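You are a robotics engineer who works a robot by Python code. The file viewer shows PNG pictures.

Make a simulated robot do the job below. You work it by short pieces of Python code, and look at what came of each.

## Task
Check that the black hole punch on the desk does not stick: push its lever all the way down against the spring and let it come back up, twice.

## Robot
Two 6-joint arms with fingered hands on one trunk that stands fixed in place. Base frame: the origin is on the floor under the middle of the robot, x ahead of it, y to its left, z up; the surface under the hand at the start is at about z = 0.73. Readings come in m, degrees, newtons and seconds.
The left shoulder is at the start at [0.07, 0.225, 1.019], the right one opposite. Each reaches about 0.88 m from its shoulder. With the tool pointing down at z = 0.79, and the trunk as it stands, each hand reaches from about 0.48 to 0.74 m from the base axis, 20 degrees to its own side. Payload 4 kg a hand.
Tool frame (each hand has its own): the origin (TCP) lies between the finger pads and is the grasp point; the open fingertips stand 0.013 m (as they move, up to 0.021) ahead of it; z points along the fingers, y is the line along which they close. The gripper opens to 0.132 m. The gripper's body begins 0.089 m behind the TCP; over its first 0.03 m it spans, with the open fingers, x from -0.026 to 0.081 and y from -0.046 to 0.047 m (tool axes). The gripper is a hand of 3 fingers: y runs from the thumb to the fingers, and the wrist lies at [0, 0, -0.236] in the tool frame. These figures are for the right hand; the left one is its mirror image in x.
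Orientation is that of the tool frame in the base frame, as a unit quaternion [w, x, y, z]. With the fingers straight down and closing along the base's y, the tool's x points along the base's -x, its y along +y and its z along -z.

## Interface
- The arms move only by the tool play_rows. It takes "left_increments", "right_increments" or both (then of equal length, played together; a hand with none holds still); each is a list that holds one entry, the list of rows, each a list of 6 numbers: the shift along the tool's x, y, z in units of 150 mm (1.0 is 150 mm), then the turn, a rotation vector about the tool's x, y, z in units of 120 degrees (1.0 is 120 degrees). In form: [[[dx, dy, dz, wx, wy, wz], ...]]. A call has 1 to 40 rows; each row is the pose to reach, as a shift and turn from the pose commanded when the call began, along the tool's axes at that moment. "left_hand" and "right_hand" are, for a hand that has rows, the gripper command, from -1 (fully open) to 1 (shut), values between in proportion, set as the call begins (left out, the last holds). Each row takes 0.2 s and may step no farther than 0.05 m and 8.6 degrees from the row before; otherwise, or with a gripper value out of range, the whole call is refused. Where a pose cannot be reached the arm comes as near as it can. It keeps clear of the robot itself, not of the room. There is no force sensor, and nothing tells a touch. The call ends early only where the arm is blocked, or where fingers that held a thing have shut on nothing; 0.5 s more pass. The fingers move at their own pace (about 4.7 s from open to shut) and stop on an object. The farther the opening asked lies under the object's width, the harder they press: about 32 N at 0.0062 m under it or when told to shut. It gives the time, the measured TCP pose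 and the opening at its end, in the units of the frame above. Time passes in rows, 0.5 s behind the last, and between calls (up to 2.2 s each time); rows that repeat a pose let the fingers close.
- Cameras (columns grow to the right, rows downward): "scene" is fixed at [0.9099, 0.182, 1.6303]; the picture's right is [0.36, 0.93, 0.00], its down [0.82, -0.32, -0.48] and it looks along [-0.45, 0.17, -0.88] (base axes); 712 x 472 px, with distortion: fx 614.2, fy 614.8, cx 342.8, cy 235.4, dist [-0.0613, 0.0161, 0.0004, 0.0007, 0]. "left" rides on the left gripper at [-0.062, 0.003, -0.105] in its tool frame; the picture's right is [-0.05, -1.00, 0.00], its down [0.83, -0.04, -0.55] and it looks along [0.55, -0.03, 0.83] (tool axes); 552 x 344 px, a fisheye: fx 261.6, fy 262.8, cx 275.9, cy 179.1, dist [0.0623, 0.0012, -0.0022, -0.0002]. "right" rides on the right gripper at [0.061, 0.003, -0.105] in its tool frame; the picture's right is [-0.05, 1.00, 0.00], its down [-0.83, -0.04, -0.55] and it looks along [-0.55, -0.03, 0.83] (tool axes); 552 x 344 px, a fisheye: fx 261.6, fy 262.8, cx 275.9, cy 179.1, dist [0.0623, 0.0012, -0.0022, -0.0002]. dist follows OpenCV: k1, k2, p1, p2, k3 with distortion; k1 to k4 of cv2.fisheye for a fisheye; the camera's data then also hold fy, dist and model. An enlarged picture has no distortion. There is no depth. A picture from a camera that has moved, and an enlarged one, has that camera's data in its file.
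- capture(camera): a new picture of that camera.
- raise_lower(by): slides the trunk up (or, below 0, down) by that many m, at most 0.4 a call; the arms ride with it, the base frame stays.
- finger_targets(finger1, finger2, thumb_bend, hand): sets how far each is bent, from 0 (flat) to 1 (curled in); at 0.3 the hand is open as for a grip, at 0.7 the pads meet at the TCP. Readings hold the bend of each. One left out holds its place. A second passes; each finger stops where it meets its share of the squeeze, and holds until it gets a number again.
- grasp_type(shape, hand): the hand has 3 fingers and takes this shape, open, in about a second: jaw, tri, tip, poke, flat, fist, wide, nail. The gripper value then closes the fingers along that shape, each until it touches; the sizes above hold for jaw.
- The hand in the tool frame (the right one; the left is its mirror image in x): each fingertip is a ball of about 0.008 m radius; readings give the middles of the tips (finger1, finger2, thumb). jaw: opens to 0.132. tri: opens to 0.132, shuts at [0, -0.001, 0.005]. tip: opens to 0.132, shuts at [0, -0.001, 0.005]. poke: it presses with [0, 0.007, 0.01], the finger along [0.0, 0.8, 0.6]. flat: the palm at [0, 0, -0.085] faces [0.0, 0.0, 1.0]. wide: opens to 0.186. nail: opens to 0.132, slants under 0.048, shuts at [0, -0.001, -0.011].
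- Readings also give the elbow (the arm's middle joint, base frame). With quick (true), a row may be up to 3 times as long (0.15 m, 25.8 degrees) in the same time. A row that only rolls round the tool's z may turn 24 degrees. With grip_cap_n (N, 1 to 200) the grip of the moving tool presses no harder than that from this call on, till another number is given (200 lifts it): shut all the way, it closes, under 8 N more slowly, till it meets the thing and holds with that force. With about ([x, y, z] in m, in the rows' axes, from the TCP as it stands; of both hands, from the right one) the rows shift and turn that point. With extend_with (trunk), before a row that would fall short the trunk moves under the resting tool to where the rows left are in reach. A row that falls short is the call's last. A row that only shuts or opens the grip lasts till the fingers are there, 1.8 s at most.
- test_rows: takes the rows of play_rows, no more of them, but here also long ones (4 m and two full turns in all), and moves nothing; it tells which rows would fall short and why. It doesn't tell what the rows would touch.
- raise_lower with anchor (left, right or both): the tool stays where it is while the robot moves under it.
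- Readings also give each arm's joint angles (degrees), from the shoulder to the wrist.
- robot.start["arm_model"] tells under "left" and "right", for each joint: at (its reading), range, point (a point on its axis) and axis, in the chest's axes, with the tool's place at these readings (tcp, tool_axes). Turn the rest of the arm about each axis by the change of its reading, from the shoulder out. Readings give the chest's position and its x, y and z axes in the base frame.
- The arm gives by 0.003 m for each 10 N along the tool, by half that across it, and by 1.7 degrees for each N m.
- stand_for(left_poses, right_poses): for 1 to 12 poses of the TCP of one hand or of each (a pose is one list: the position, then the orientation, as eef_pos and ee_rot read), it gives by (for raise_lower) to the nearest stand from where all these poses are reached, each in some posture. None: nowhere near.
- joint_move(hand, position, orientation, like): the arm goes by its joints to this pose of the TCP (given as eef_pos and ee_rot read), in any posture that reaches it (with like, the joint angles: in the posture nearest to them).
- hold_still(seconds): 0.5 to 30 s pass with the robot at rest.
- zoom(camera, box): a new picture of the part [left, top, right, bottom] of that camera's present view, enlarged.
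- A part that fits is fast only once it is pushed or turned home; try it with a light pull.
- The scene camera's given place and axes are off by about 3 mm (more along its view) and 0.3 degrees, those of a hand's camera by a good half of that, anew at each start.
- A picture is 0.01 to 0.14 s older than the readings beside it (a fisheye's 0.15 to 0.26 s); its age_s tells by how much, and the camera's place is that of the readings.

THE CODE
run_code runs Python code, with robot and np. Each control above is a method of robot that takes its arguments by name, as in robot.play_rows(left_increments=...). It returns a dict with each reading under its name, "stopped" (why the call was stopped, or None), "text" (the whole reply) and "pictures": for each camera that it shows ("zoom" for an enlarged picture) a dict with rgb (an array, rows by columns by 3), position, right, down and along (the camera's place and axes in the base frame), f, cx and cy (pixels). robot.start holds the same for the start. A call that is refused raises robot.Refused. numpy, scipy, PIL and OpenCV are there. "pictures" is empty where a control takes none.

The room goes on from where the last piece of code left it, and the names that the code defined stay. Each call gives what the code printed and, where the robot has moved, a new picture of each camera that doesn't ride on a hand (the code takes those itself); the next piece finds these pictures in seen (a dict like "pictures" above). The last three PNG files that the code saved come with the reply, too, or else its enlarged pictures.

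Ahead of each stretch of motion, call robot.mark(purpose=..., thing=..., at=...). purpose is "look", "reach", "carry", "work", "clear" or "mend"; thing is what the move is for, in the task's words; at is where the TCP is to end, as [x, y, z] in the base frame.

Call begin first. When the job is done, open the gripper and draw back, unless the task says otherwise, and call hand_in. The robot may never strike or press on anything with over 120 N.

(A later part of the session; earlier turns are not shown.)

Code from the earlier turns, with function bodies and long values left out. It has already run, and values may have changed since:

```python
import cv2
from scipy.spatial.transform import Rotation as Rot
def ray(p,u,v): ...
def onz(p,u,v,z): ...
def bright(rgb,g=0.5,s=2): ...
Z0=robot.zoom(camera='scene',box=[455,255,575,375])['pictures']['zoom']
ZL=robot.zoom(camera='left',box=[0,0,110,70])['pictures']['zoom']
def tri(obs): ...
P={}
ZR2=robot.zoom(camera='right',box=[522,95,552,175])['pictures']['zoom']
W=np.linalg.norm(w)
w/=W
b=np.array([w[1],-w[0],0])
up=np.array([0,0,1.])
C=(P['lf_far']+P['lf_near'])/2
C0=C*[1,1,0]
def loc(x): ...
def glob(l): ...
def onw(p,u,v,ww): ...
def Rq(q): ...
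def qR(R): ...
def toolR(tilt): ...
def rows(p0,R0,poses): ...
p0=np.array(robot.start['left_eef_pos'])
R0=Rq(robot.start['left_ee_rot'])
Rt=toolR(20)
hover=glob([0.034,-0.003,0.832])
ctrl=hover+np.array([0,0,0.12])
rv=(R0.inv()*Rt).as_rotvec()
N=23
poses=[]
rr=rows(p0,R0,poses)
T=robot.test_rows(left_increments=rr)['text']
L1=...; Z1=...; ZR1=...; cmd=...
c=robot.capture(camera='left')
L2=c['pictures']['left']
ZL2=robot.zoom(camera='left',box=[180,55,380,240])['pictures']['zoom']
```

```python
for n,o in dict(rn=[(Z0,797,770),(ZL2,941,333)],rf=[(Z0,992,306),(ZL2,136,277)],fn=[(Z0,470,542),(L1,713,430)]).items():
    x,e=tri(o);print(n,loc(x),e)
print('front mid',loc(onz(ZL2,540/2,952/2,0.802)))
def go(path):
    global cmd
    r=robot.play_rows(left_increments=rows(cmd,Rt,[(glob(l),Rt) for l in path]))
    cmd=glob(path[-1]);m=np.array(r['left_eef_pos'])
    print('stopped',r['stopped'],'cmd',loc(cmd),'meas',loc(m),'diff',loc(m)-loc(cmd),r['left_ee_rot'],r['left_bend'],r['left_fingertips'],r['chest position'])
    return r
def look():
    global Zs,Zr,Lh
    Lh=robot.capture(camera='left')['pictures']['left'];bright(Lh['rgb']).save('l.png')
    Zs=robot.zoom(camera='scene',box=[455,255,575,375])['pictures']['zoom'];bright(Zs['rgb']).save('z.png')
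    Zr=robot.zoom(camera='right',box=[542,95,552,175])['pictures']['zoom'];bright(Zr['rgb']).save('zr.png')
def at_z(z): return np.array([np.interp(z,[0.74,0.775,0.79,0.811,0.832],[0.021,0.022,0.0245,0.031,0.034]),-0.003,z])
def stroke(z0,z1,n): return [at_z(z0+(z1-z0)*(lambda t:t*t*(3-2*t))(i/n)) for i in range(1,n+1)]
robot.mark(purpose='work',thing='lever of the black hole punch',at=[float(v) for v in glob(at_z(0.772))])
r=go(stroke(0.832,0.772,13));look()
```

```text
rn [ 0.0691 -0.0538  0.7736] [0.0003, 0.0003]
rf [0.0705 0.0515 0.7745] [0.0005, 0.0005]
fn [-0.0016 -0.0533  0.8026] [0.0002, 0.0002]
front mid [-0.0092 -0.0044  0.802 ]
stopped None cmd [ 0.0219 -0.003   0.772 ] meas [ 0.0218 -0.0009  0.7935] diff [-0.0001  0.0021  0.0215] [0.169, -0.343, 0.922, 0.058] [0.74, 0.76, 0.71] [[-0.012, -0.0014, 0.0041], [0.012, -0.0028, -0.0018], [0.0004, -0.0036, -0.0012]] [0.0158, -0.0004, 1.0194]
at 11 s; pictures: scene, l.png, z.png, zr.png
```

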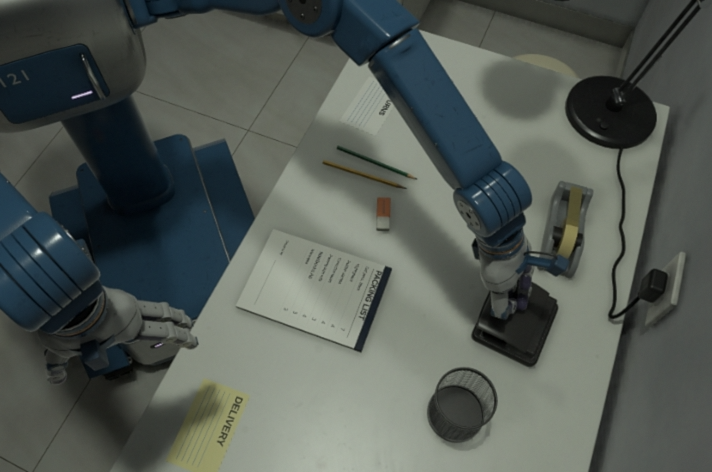

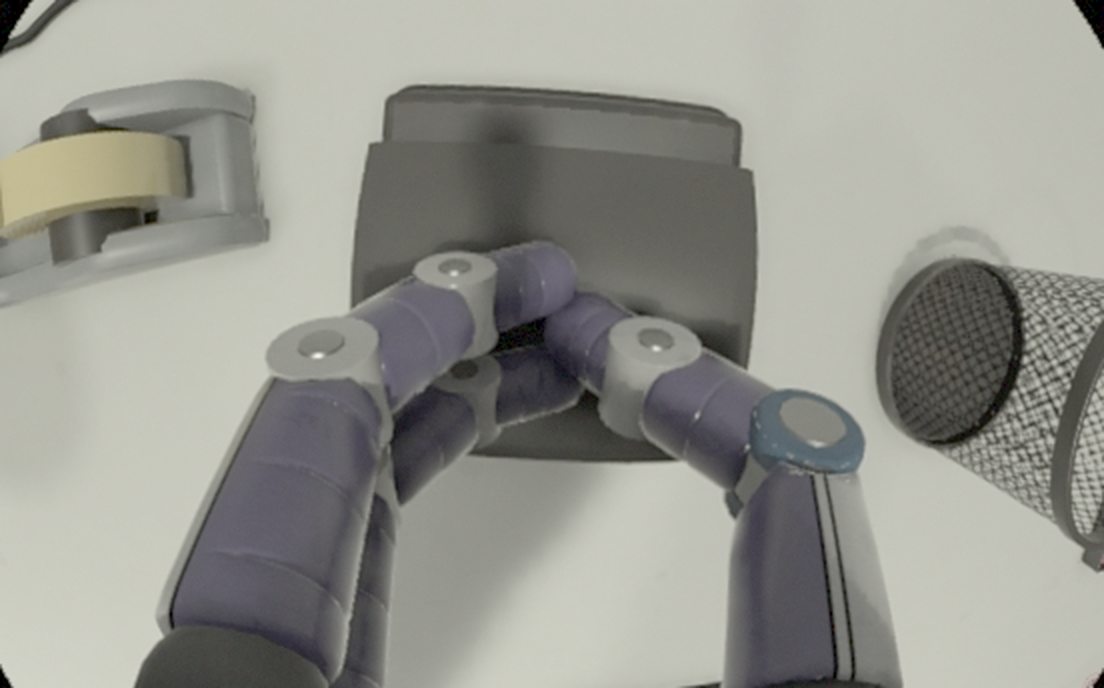

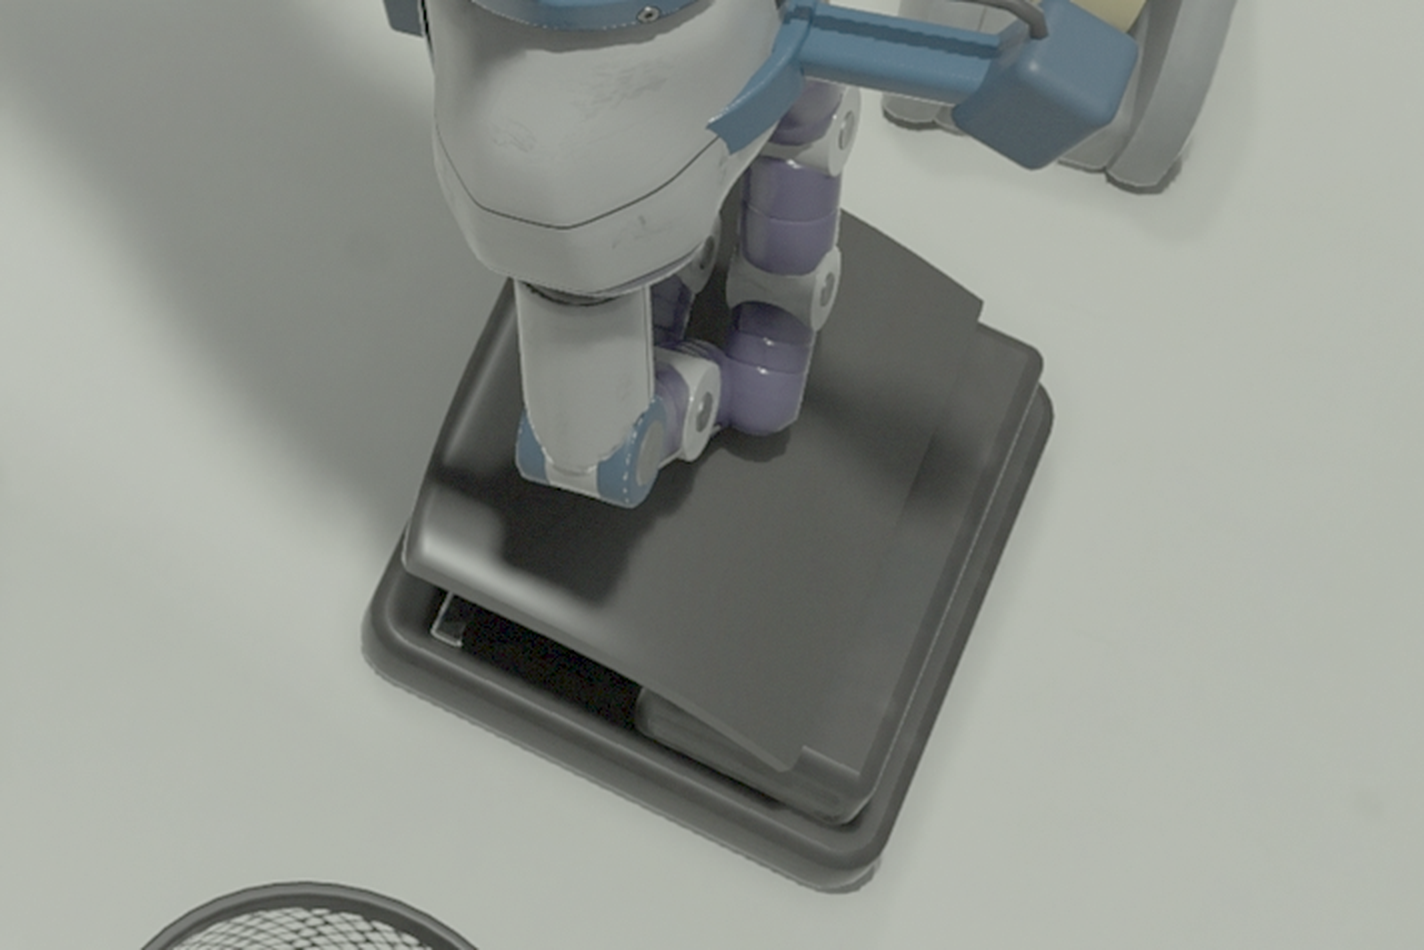

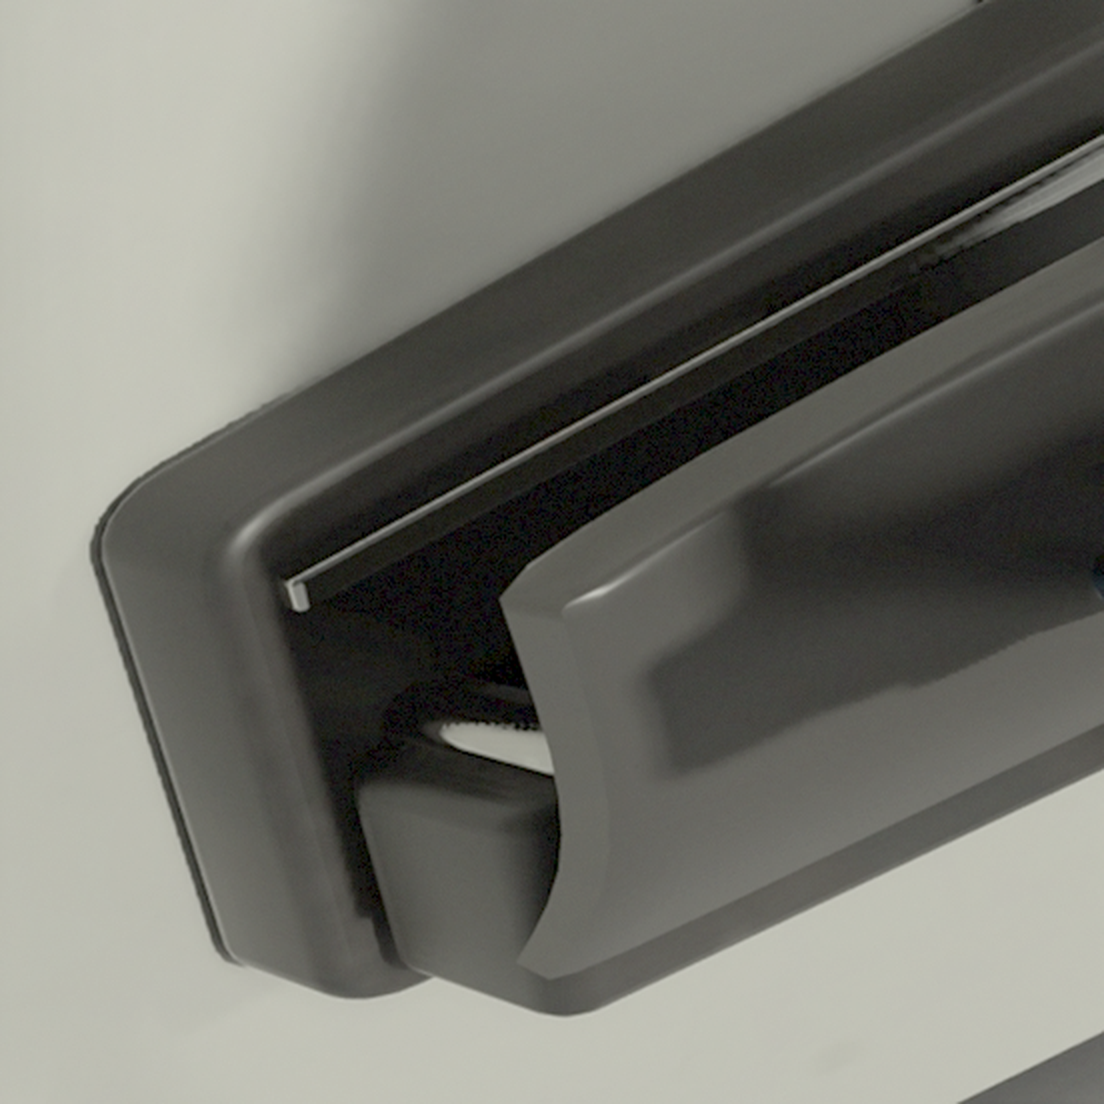

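```python
print(r['text'])
Za,Zra,Lha=Zs,Zr,Lh
print('up',onw(Z0,470,542,-W/2),onw(Z0,992,306,W/2))
print('now',onw(Za,412,566,-W/2),onw(Za,983,301,W/2))
x,e=tri([(Za,414,566),(Zra,566,616)]);print(loc(x),e)
x,e=tri([(Z1,474,542),(ZR1,850,697)]);print(loc(x),e)
print(onw(ZR1,850,697,-W/2),onw(ZR1,335,596,-W/2),onw(ZR1,597,980,-W/2),onw(ZR1,566,962,-W/2))
print(onw(Zra,566,616,-W/2),onw(Zra,299,609,-W/2),onw(Zra,550,979,-W/2),onw(Zra,516,964,-W/2))
def fk(side,q):
    m=robot.start['arm_model'][side];x=np.array(m['tcp'])
    for i in reversed(range(7)):
        a=np.array(m['axis'][i]);pt=np.array(m['point'][i])
        x=pt+Rot.from_rotvec(a*np.radians(q[i]-m['at'][i])).apply(x-pt)
    return x
for rd in (robot.start,r):
    print(np.array(rd['chest position'])+np.array(rd['chest axes']).T@fk('left',rd['left_joint angles']),rd['left_eef_pos'])
look()
```

```text
t: 10.7
left_eef_pos: [0.678, 0.5388, 0.7935]
left_ee_rot: [0.169, -0.343, 0.922, 0.058]
left_width: 0.002
left_shape: jaw
left_bend: [0.74, 0.76, 0.71]
left_fingertips: [[-0.012, -0.0014, 0.0041], [0.012, -0.0028, -0.0018], [0.0004, -0.0036, -0.0012]]
left_joint angles: [122.5, 30.5, 0.0, 57.3, -28.3, -43.1, 119.4]
left_elbow: [0.323, 0.3908, 1.1434]
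right_eef_pos: [0.6231, 0.0273, 0.9761]
right_ee_rot: [-0.031, 0.008, 0.999, -0.013]
right_width: 0.1321
right_shape: jaw
right_bend: [0.3, 0.3, 0.3]
right_fingertips: [[0.0118, 0.075, 0.0053], [-0.0125, 0.0747, 0.0058], [-0.0008, -0.0755, 0.0046]]
right_joint angles: [110.7, -23.9, 0.0, 1.0, 8.4, -110.8, -63.9]
right_elbow: [0.3566, -0.0931, 1.0962]
left joints allow a turn about the tool's z of: [290.0, -50.0]
trunk travel left (down, up): [-0.552, 0.288]
chest position: [0.0158, -0.0004, 1.0194]
chest axes: [[0.9999, -0.0001, -0.0145], [0.0001, 1.0, 0.0018], [0.0145, -0.0018, 0.9999]]
up [-0.0013 -0.0526  0.8009] [0.0712 0.0526 0.7723]
now [-0.0082 -0.0526  0.7796] [0.0693 0.0526 0.7726]
[-0.0072 -0.0543  0.7781] [0.0024, 0.0024]
[ 0.     -0.0537  0.7994] [0.002, 0.002]
[ 0.0048 -0.0526  0.7956] [ 0.0094 -0.0526  0.7437] [ 0.0792 -0.0526  0.7622] [ 0.0773 -0.0526  0.759 ]
[-0.0008 -0.0526  0.7726] [ 0.0115 -0.0526  0.7415] [ 0.0802 -0.0526  0.7597] [ 0.0794 -0.0526  0.756 ]
[0.5285 0.2255 0.9838] [0.5469, 0.2249, 0.9722]
[0.663  0.541  0.8069] [0.678, 0.5388, 0.7935]
at 11 s; pictures: l.png, z.png, zr.png
```

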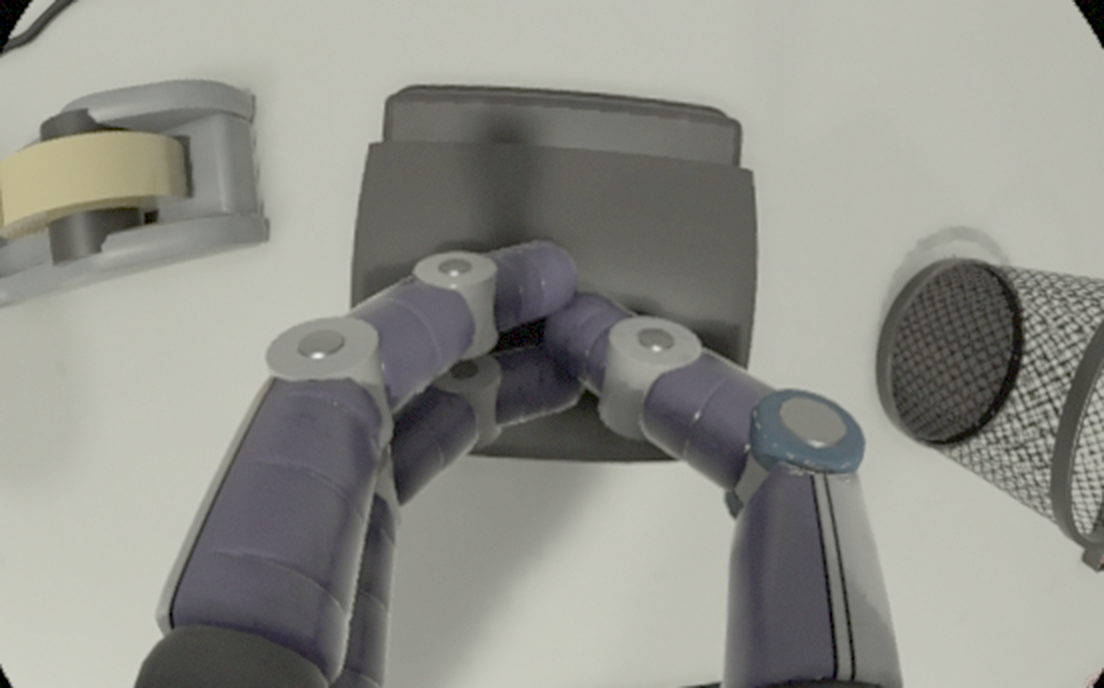

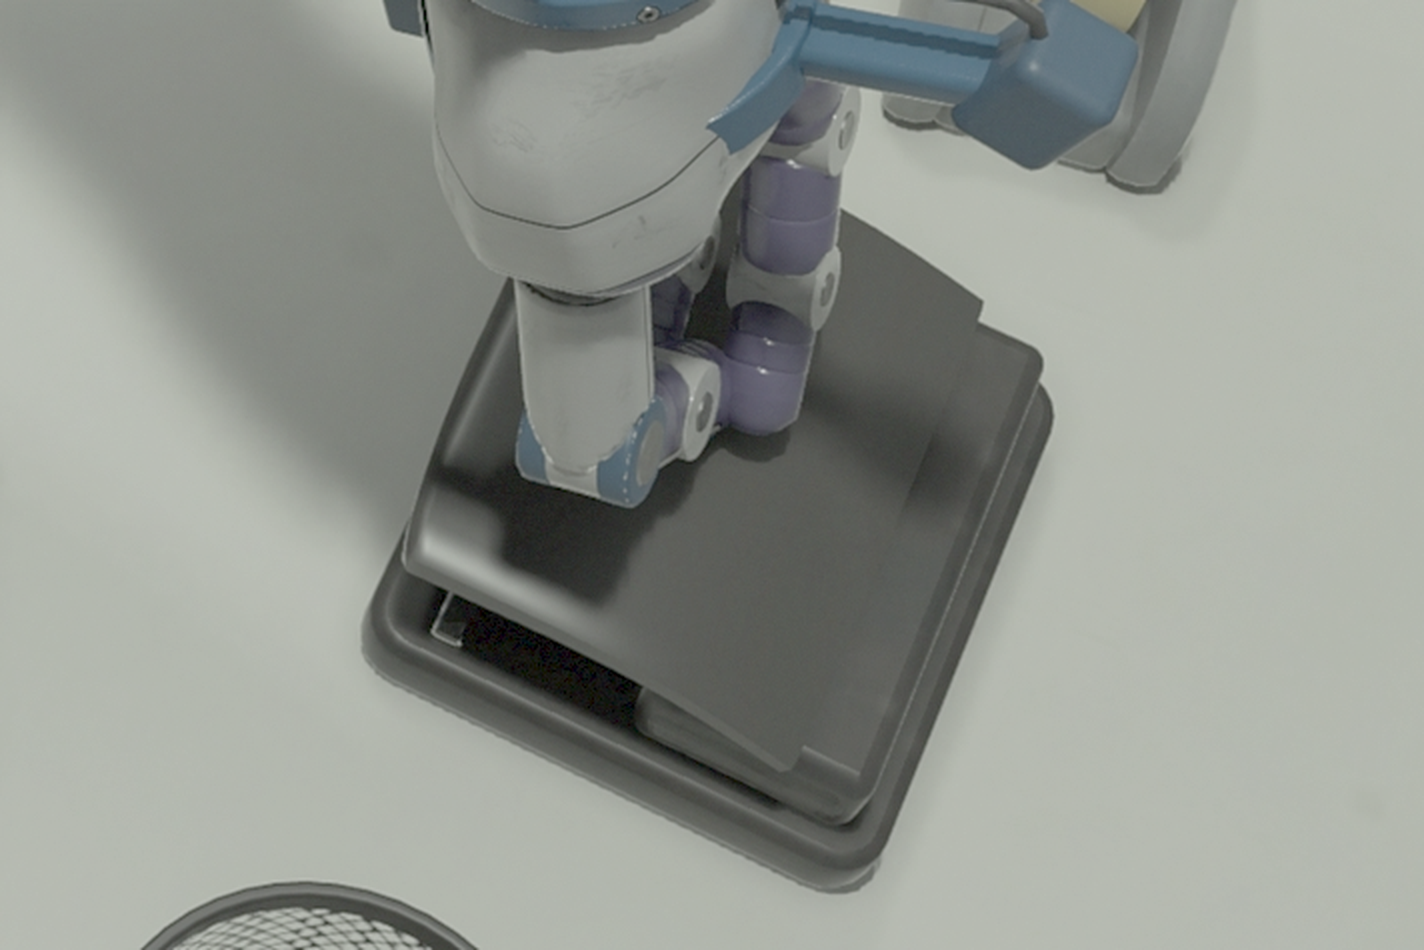

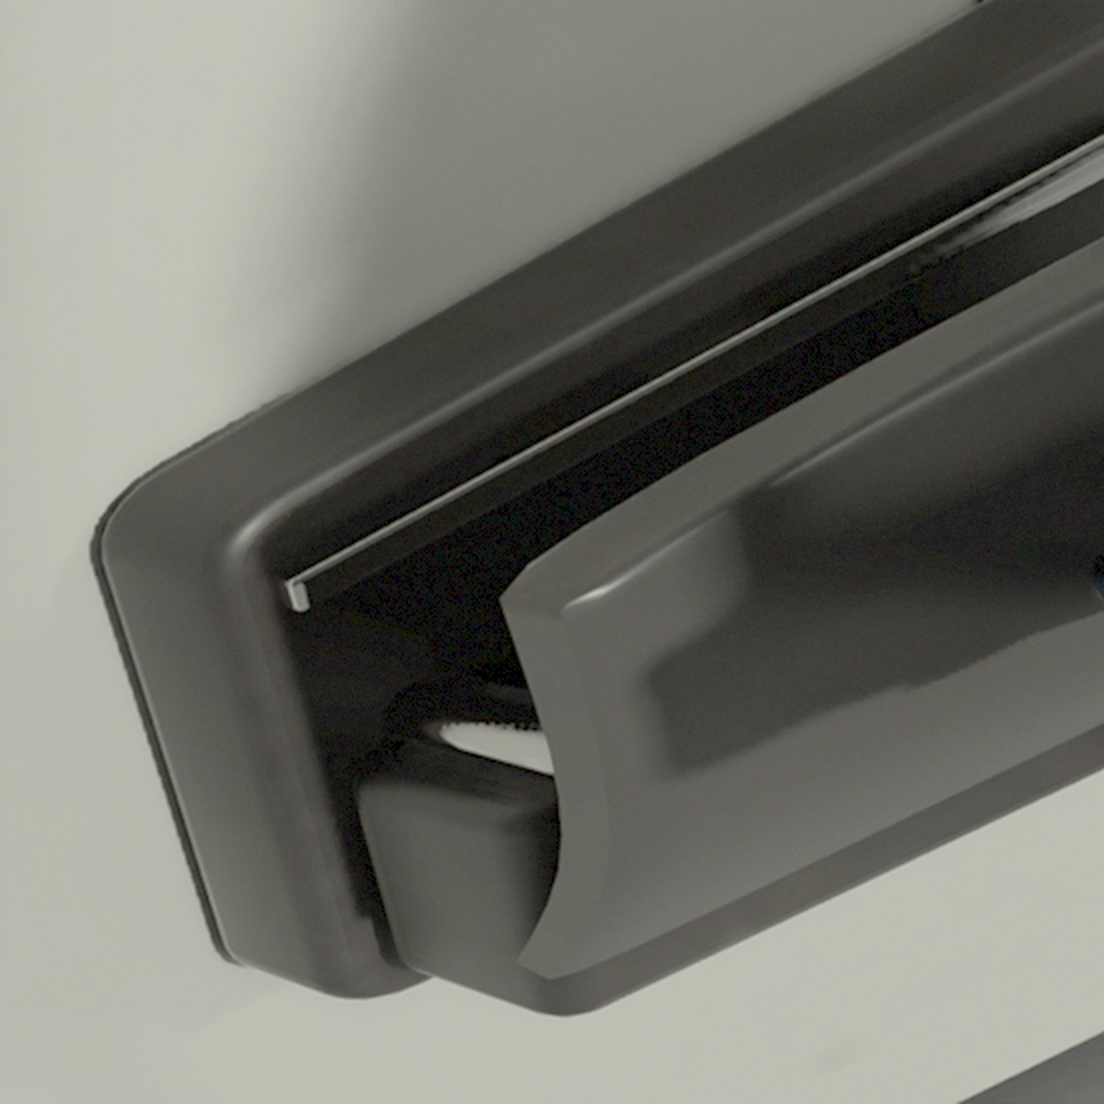

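```python
robot.mark(purpose='work',thing='lever of the black hole punch',at=[float(v) for v in glob(at_z(0.766))])
r=go(stroke(0.772,0.766,3));print(r['chest axes'],r['left_joint angles']);look()
Zb,Zrb=Zs,Zr
def shift(A,B,u,v,h=14,s=25):
    g=lambda p:cv2.GaussianBlur(((p['rgb'].mean(2)/255.)**.5).astype(np.float32),(0,0),0.8)
    a,c=g(A),g(B);u//=2;v//=2
    m=cv2.matchTemplate(c[v-h-s:v+h+s,u-h-s:u+h+s],a[v-h:v+h,u-h:u+h],cv2.TM_CCOEFF_NORMED)
    y,x=np.unravel_index(m.argmax(),m.shape);return x-s,y-s,m.max()
print('lever',shift(Za,Zb,436,556,h=12),'base',shift(Za,Zb,850,850,h=12,s=10))
```

```text
stopped None cmd [ 0.0217 -0.003   0.766 ] meas [ 0.0207 -0.0017  0.792 ] diff [-0.0011  0.0013  0.026 ] [0.173, -0.343, 0.921, 0.056] [0.75, 0.77, 0.75] [[-0.0118, -0.0022, 0.0018], [0.0119, -0.0044, -0.0035], [0.0, 0.0007, -0.002]] [0.0141, -0.0025, 1.0205]
[[0.9999, -0.0001, -0.0134], [0.0001, 1.0, 0.0033], [0.0134, -0.0033, 0.9999]] [122.4, 30.6, 0.0, 57.6, -28.1, -42.4, 119.3]
lever (np.int64(0), np.int64(0), np.float32(0.9979916)) base (np.int64(0), np.int64(0), np.float32(0.99787325))
at 12 s; pictures: scene, l.png, z.png, zr.png
```

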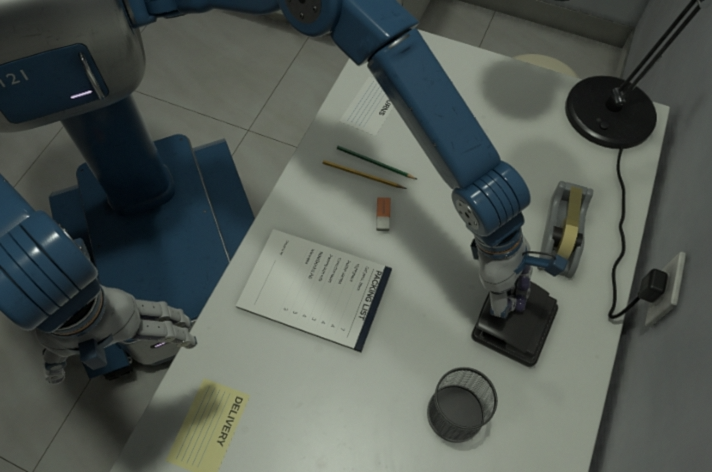

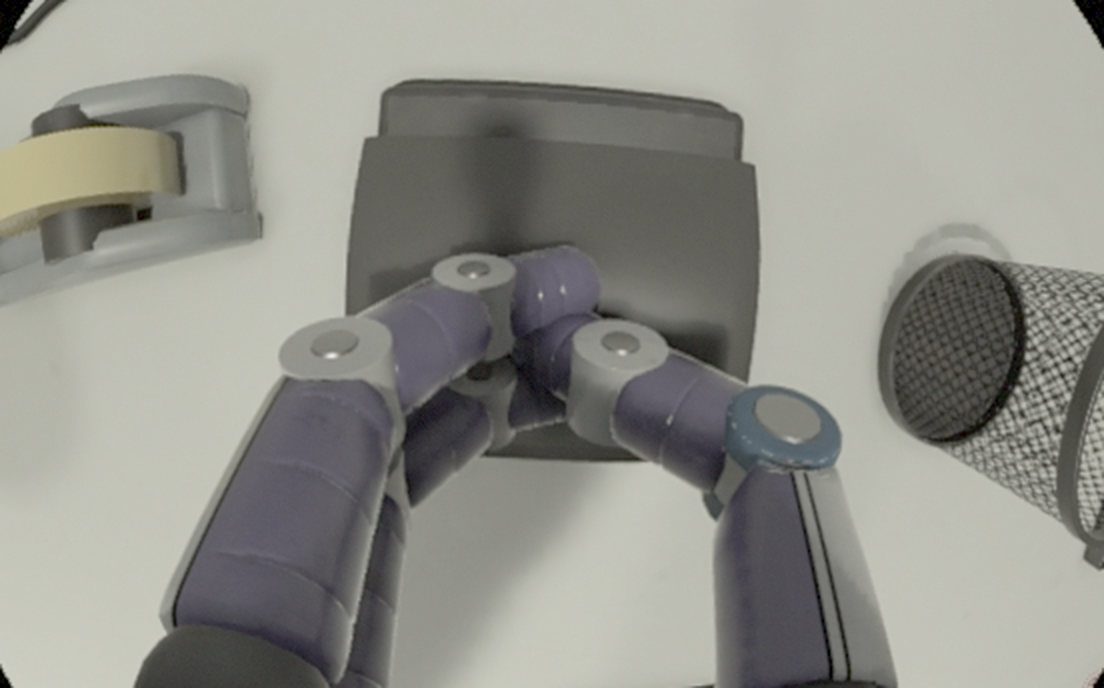

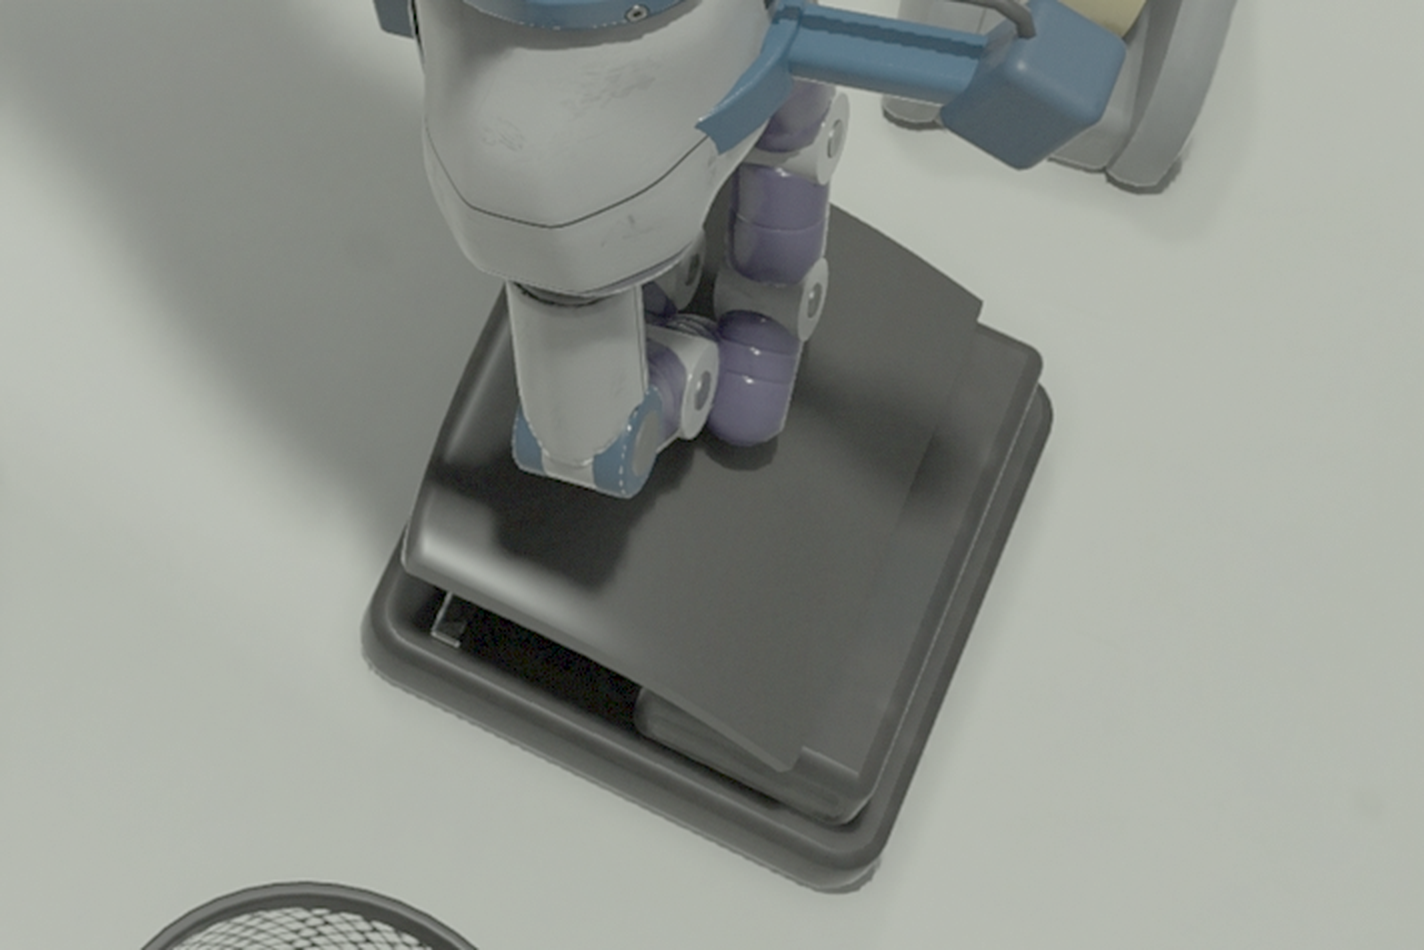

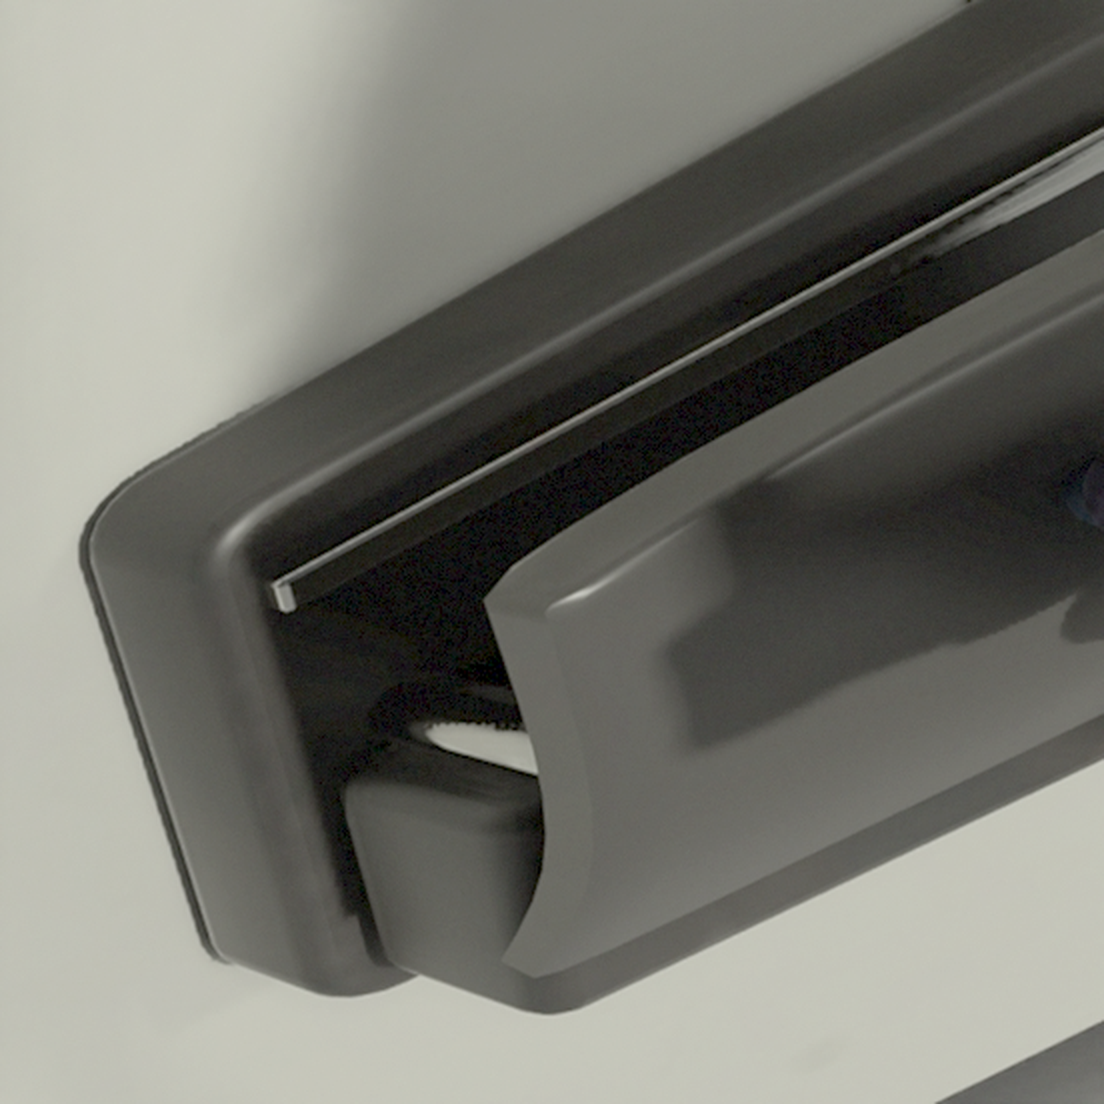

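```python
robot.mark(purpose='work',thing='lever of the black hole punch',at=[float(v) for v in glob(at_z(0.826))])
r=go(stroke(0.766,0.826,8));look()
print('lever vs start',shift(Z1,Zs,478,535,h=12),'base',shift(Z1,Zs,850,850,h=12,s=10))
```

```text
stopped None cmd [ 0.0331 -0.003   0.826 ] meas [ 0.0328 -0.001   0.8259] diff [-0.0003  0.002  -0.0001] [0.161, -0.344, 0.923, 0.06] [0.73, 0.76, 0.75] [[-0.012, 0.0001, 0.0048], [0.011, -0.0045, 0.0004], [-0.0005, -0.0017, 0.0005]] [0.0197, -0.0007, 1.0183]
lever vs start (np.int64(-1), np.int64(1), np.float32(0.9881047)) base (np.int64(0), np.int64(0), np.float32(0.9931611))
at 14 s; pictures: scene, l.png, z.png, zr.png
```

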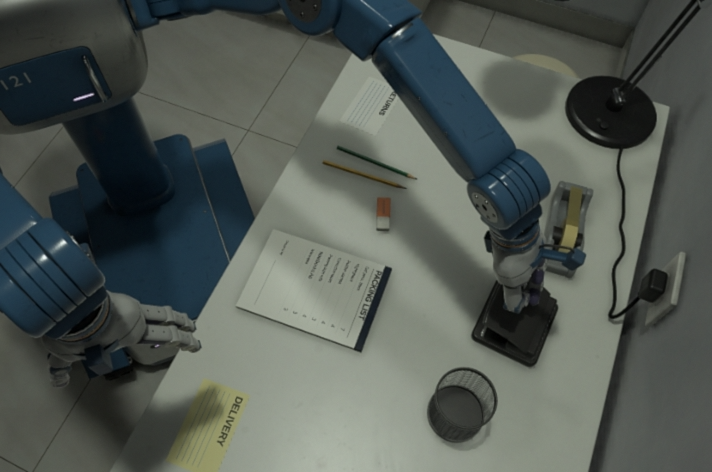

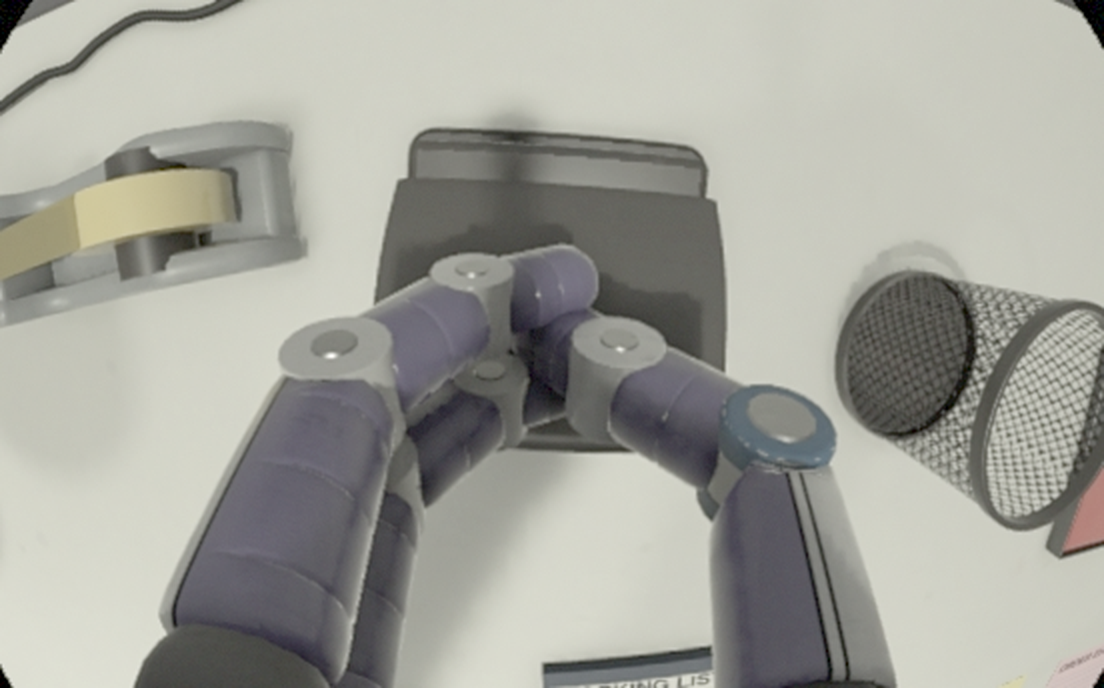

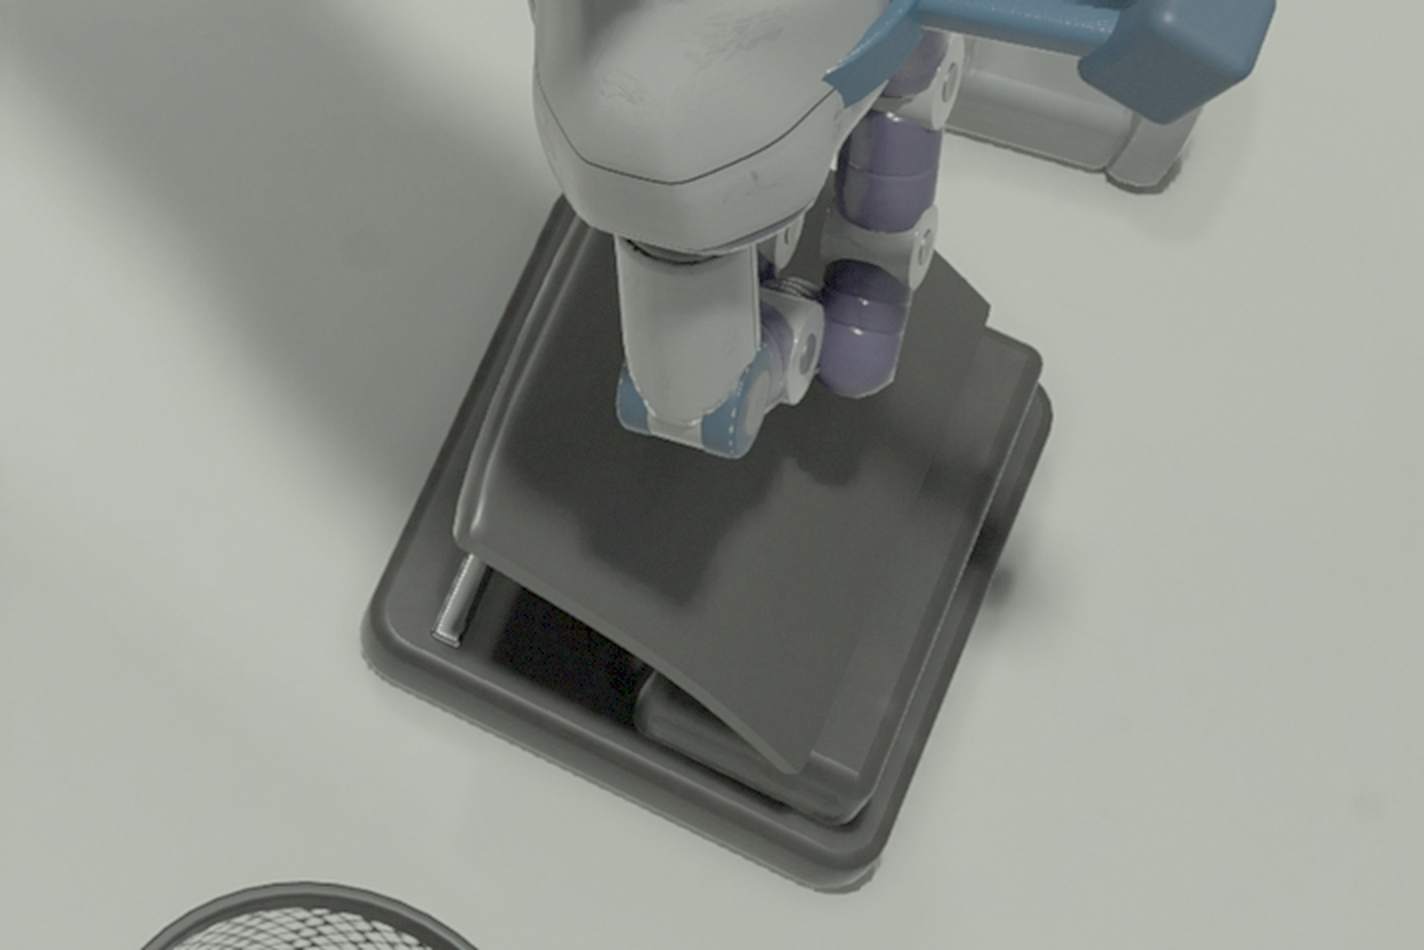

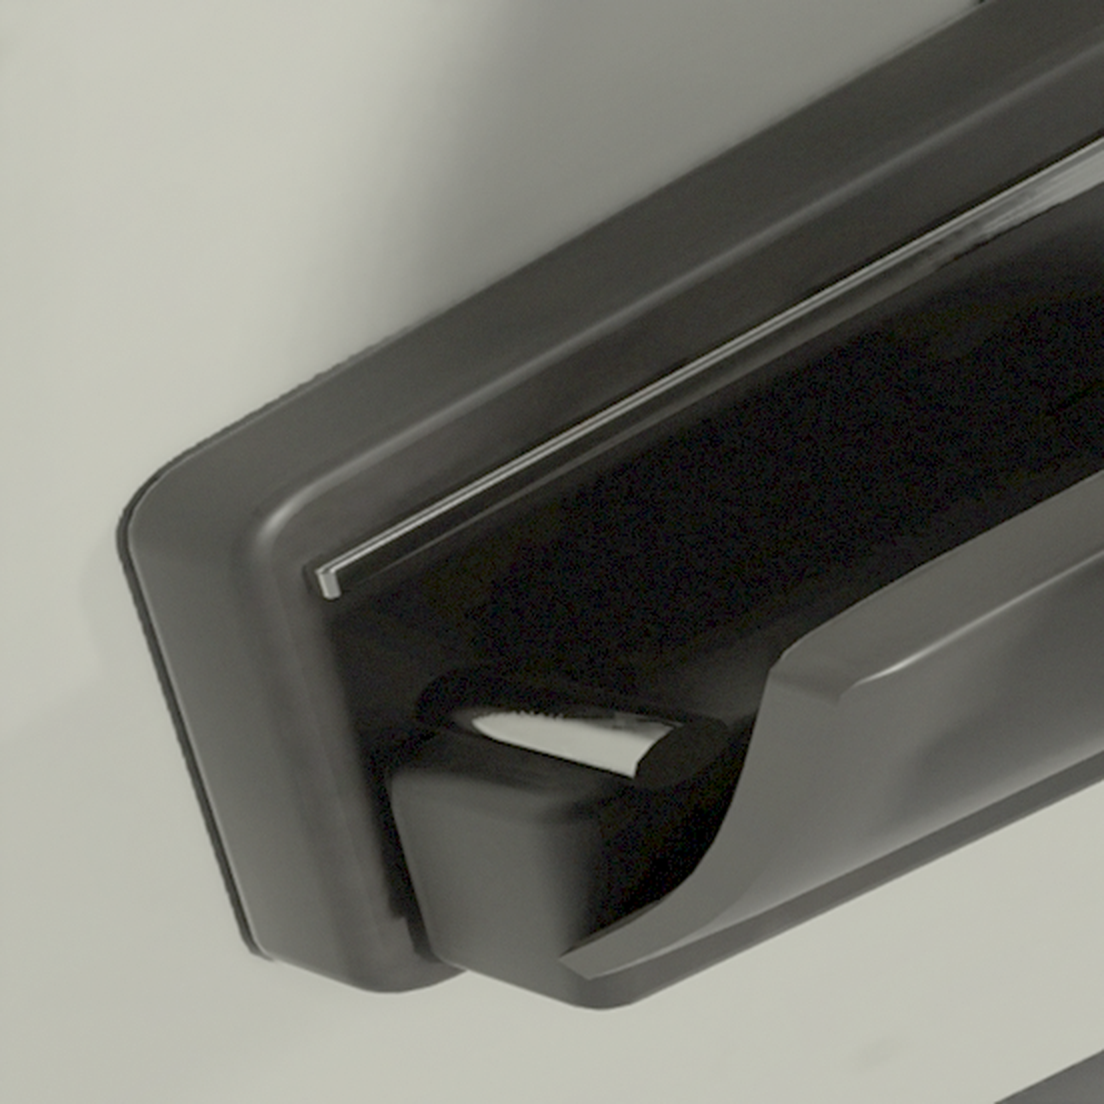

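```python
robot.mark(purpose='work',thing='lever of the black hole punch',at=[float(v) for v in glob(at_z(0.770))])
r=go(stroke(0.826,0.770,11));look()
print('lever vs first stop',shift(Zb,Zs,436,556,h=12),'base',shift(Zb,Zs,850,850,h=12,s=10))
```

```text
stopped None cmd [ 0.0219 -0.003   0.77  ] meas [ 0.0223 -0.0036  0.7929] diff [ 0.0005 -0.0006  0.0229] [0.171, -0.344, 0.921, 0.058] [0.74, 0.78, 0.72] [[-0.0113, -0.0019, 0.0012], [0.0124, -0.0073, -0.0044], [0.0001, 0.0008, -0.0028]] [0.0155, -0.0033, 1.019]
lever vs first stop (np.int64(0), np.int64(0), np.float32(0.99512064)) base (np.int64(0), np.int64(0), np.float32(0.9963984))
at 16 s; pictures: scene, l.png, z.png, zr.png
```

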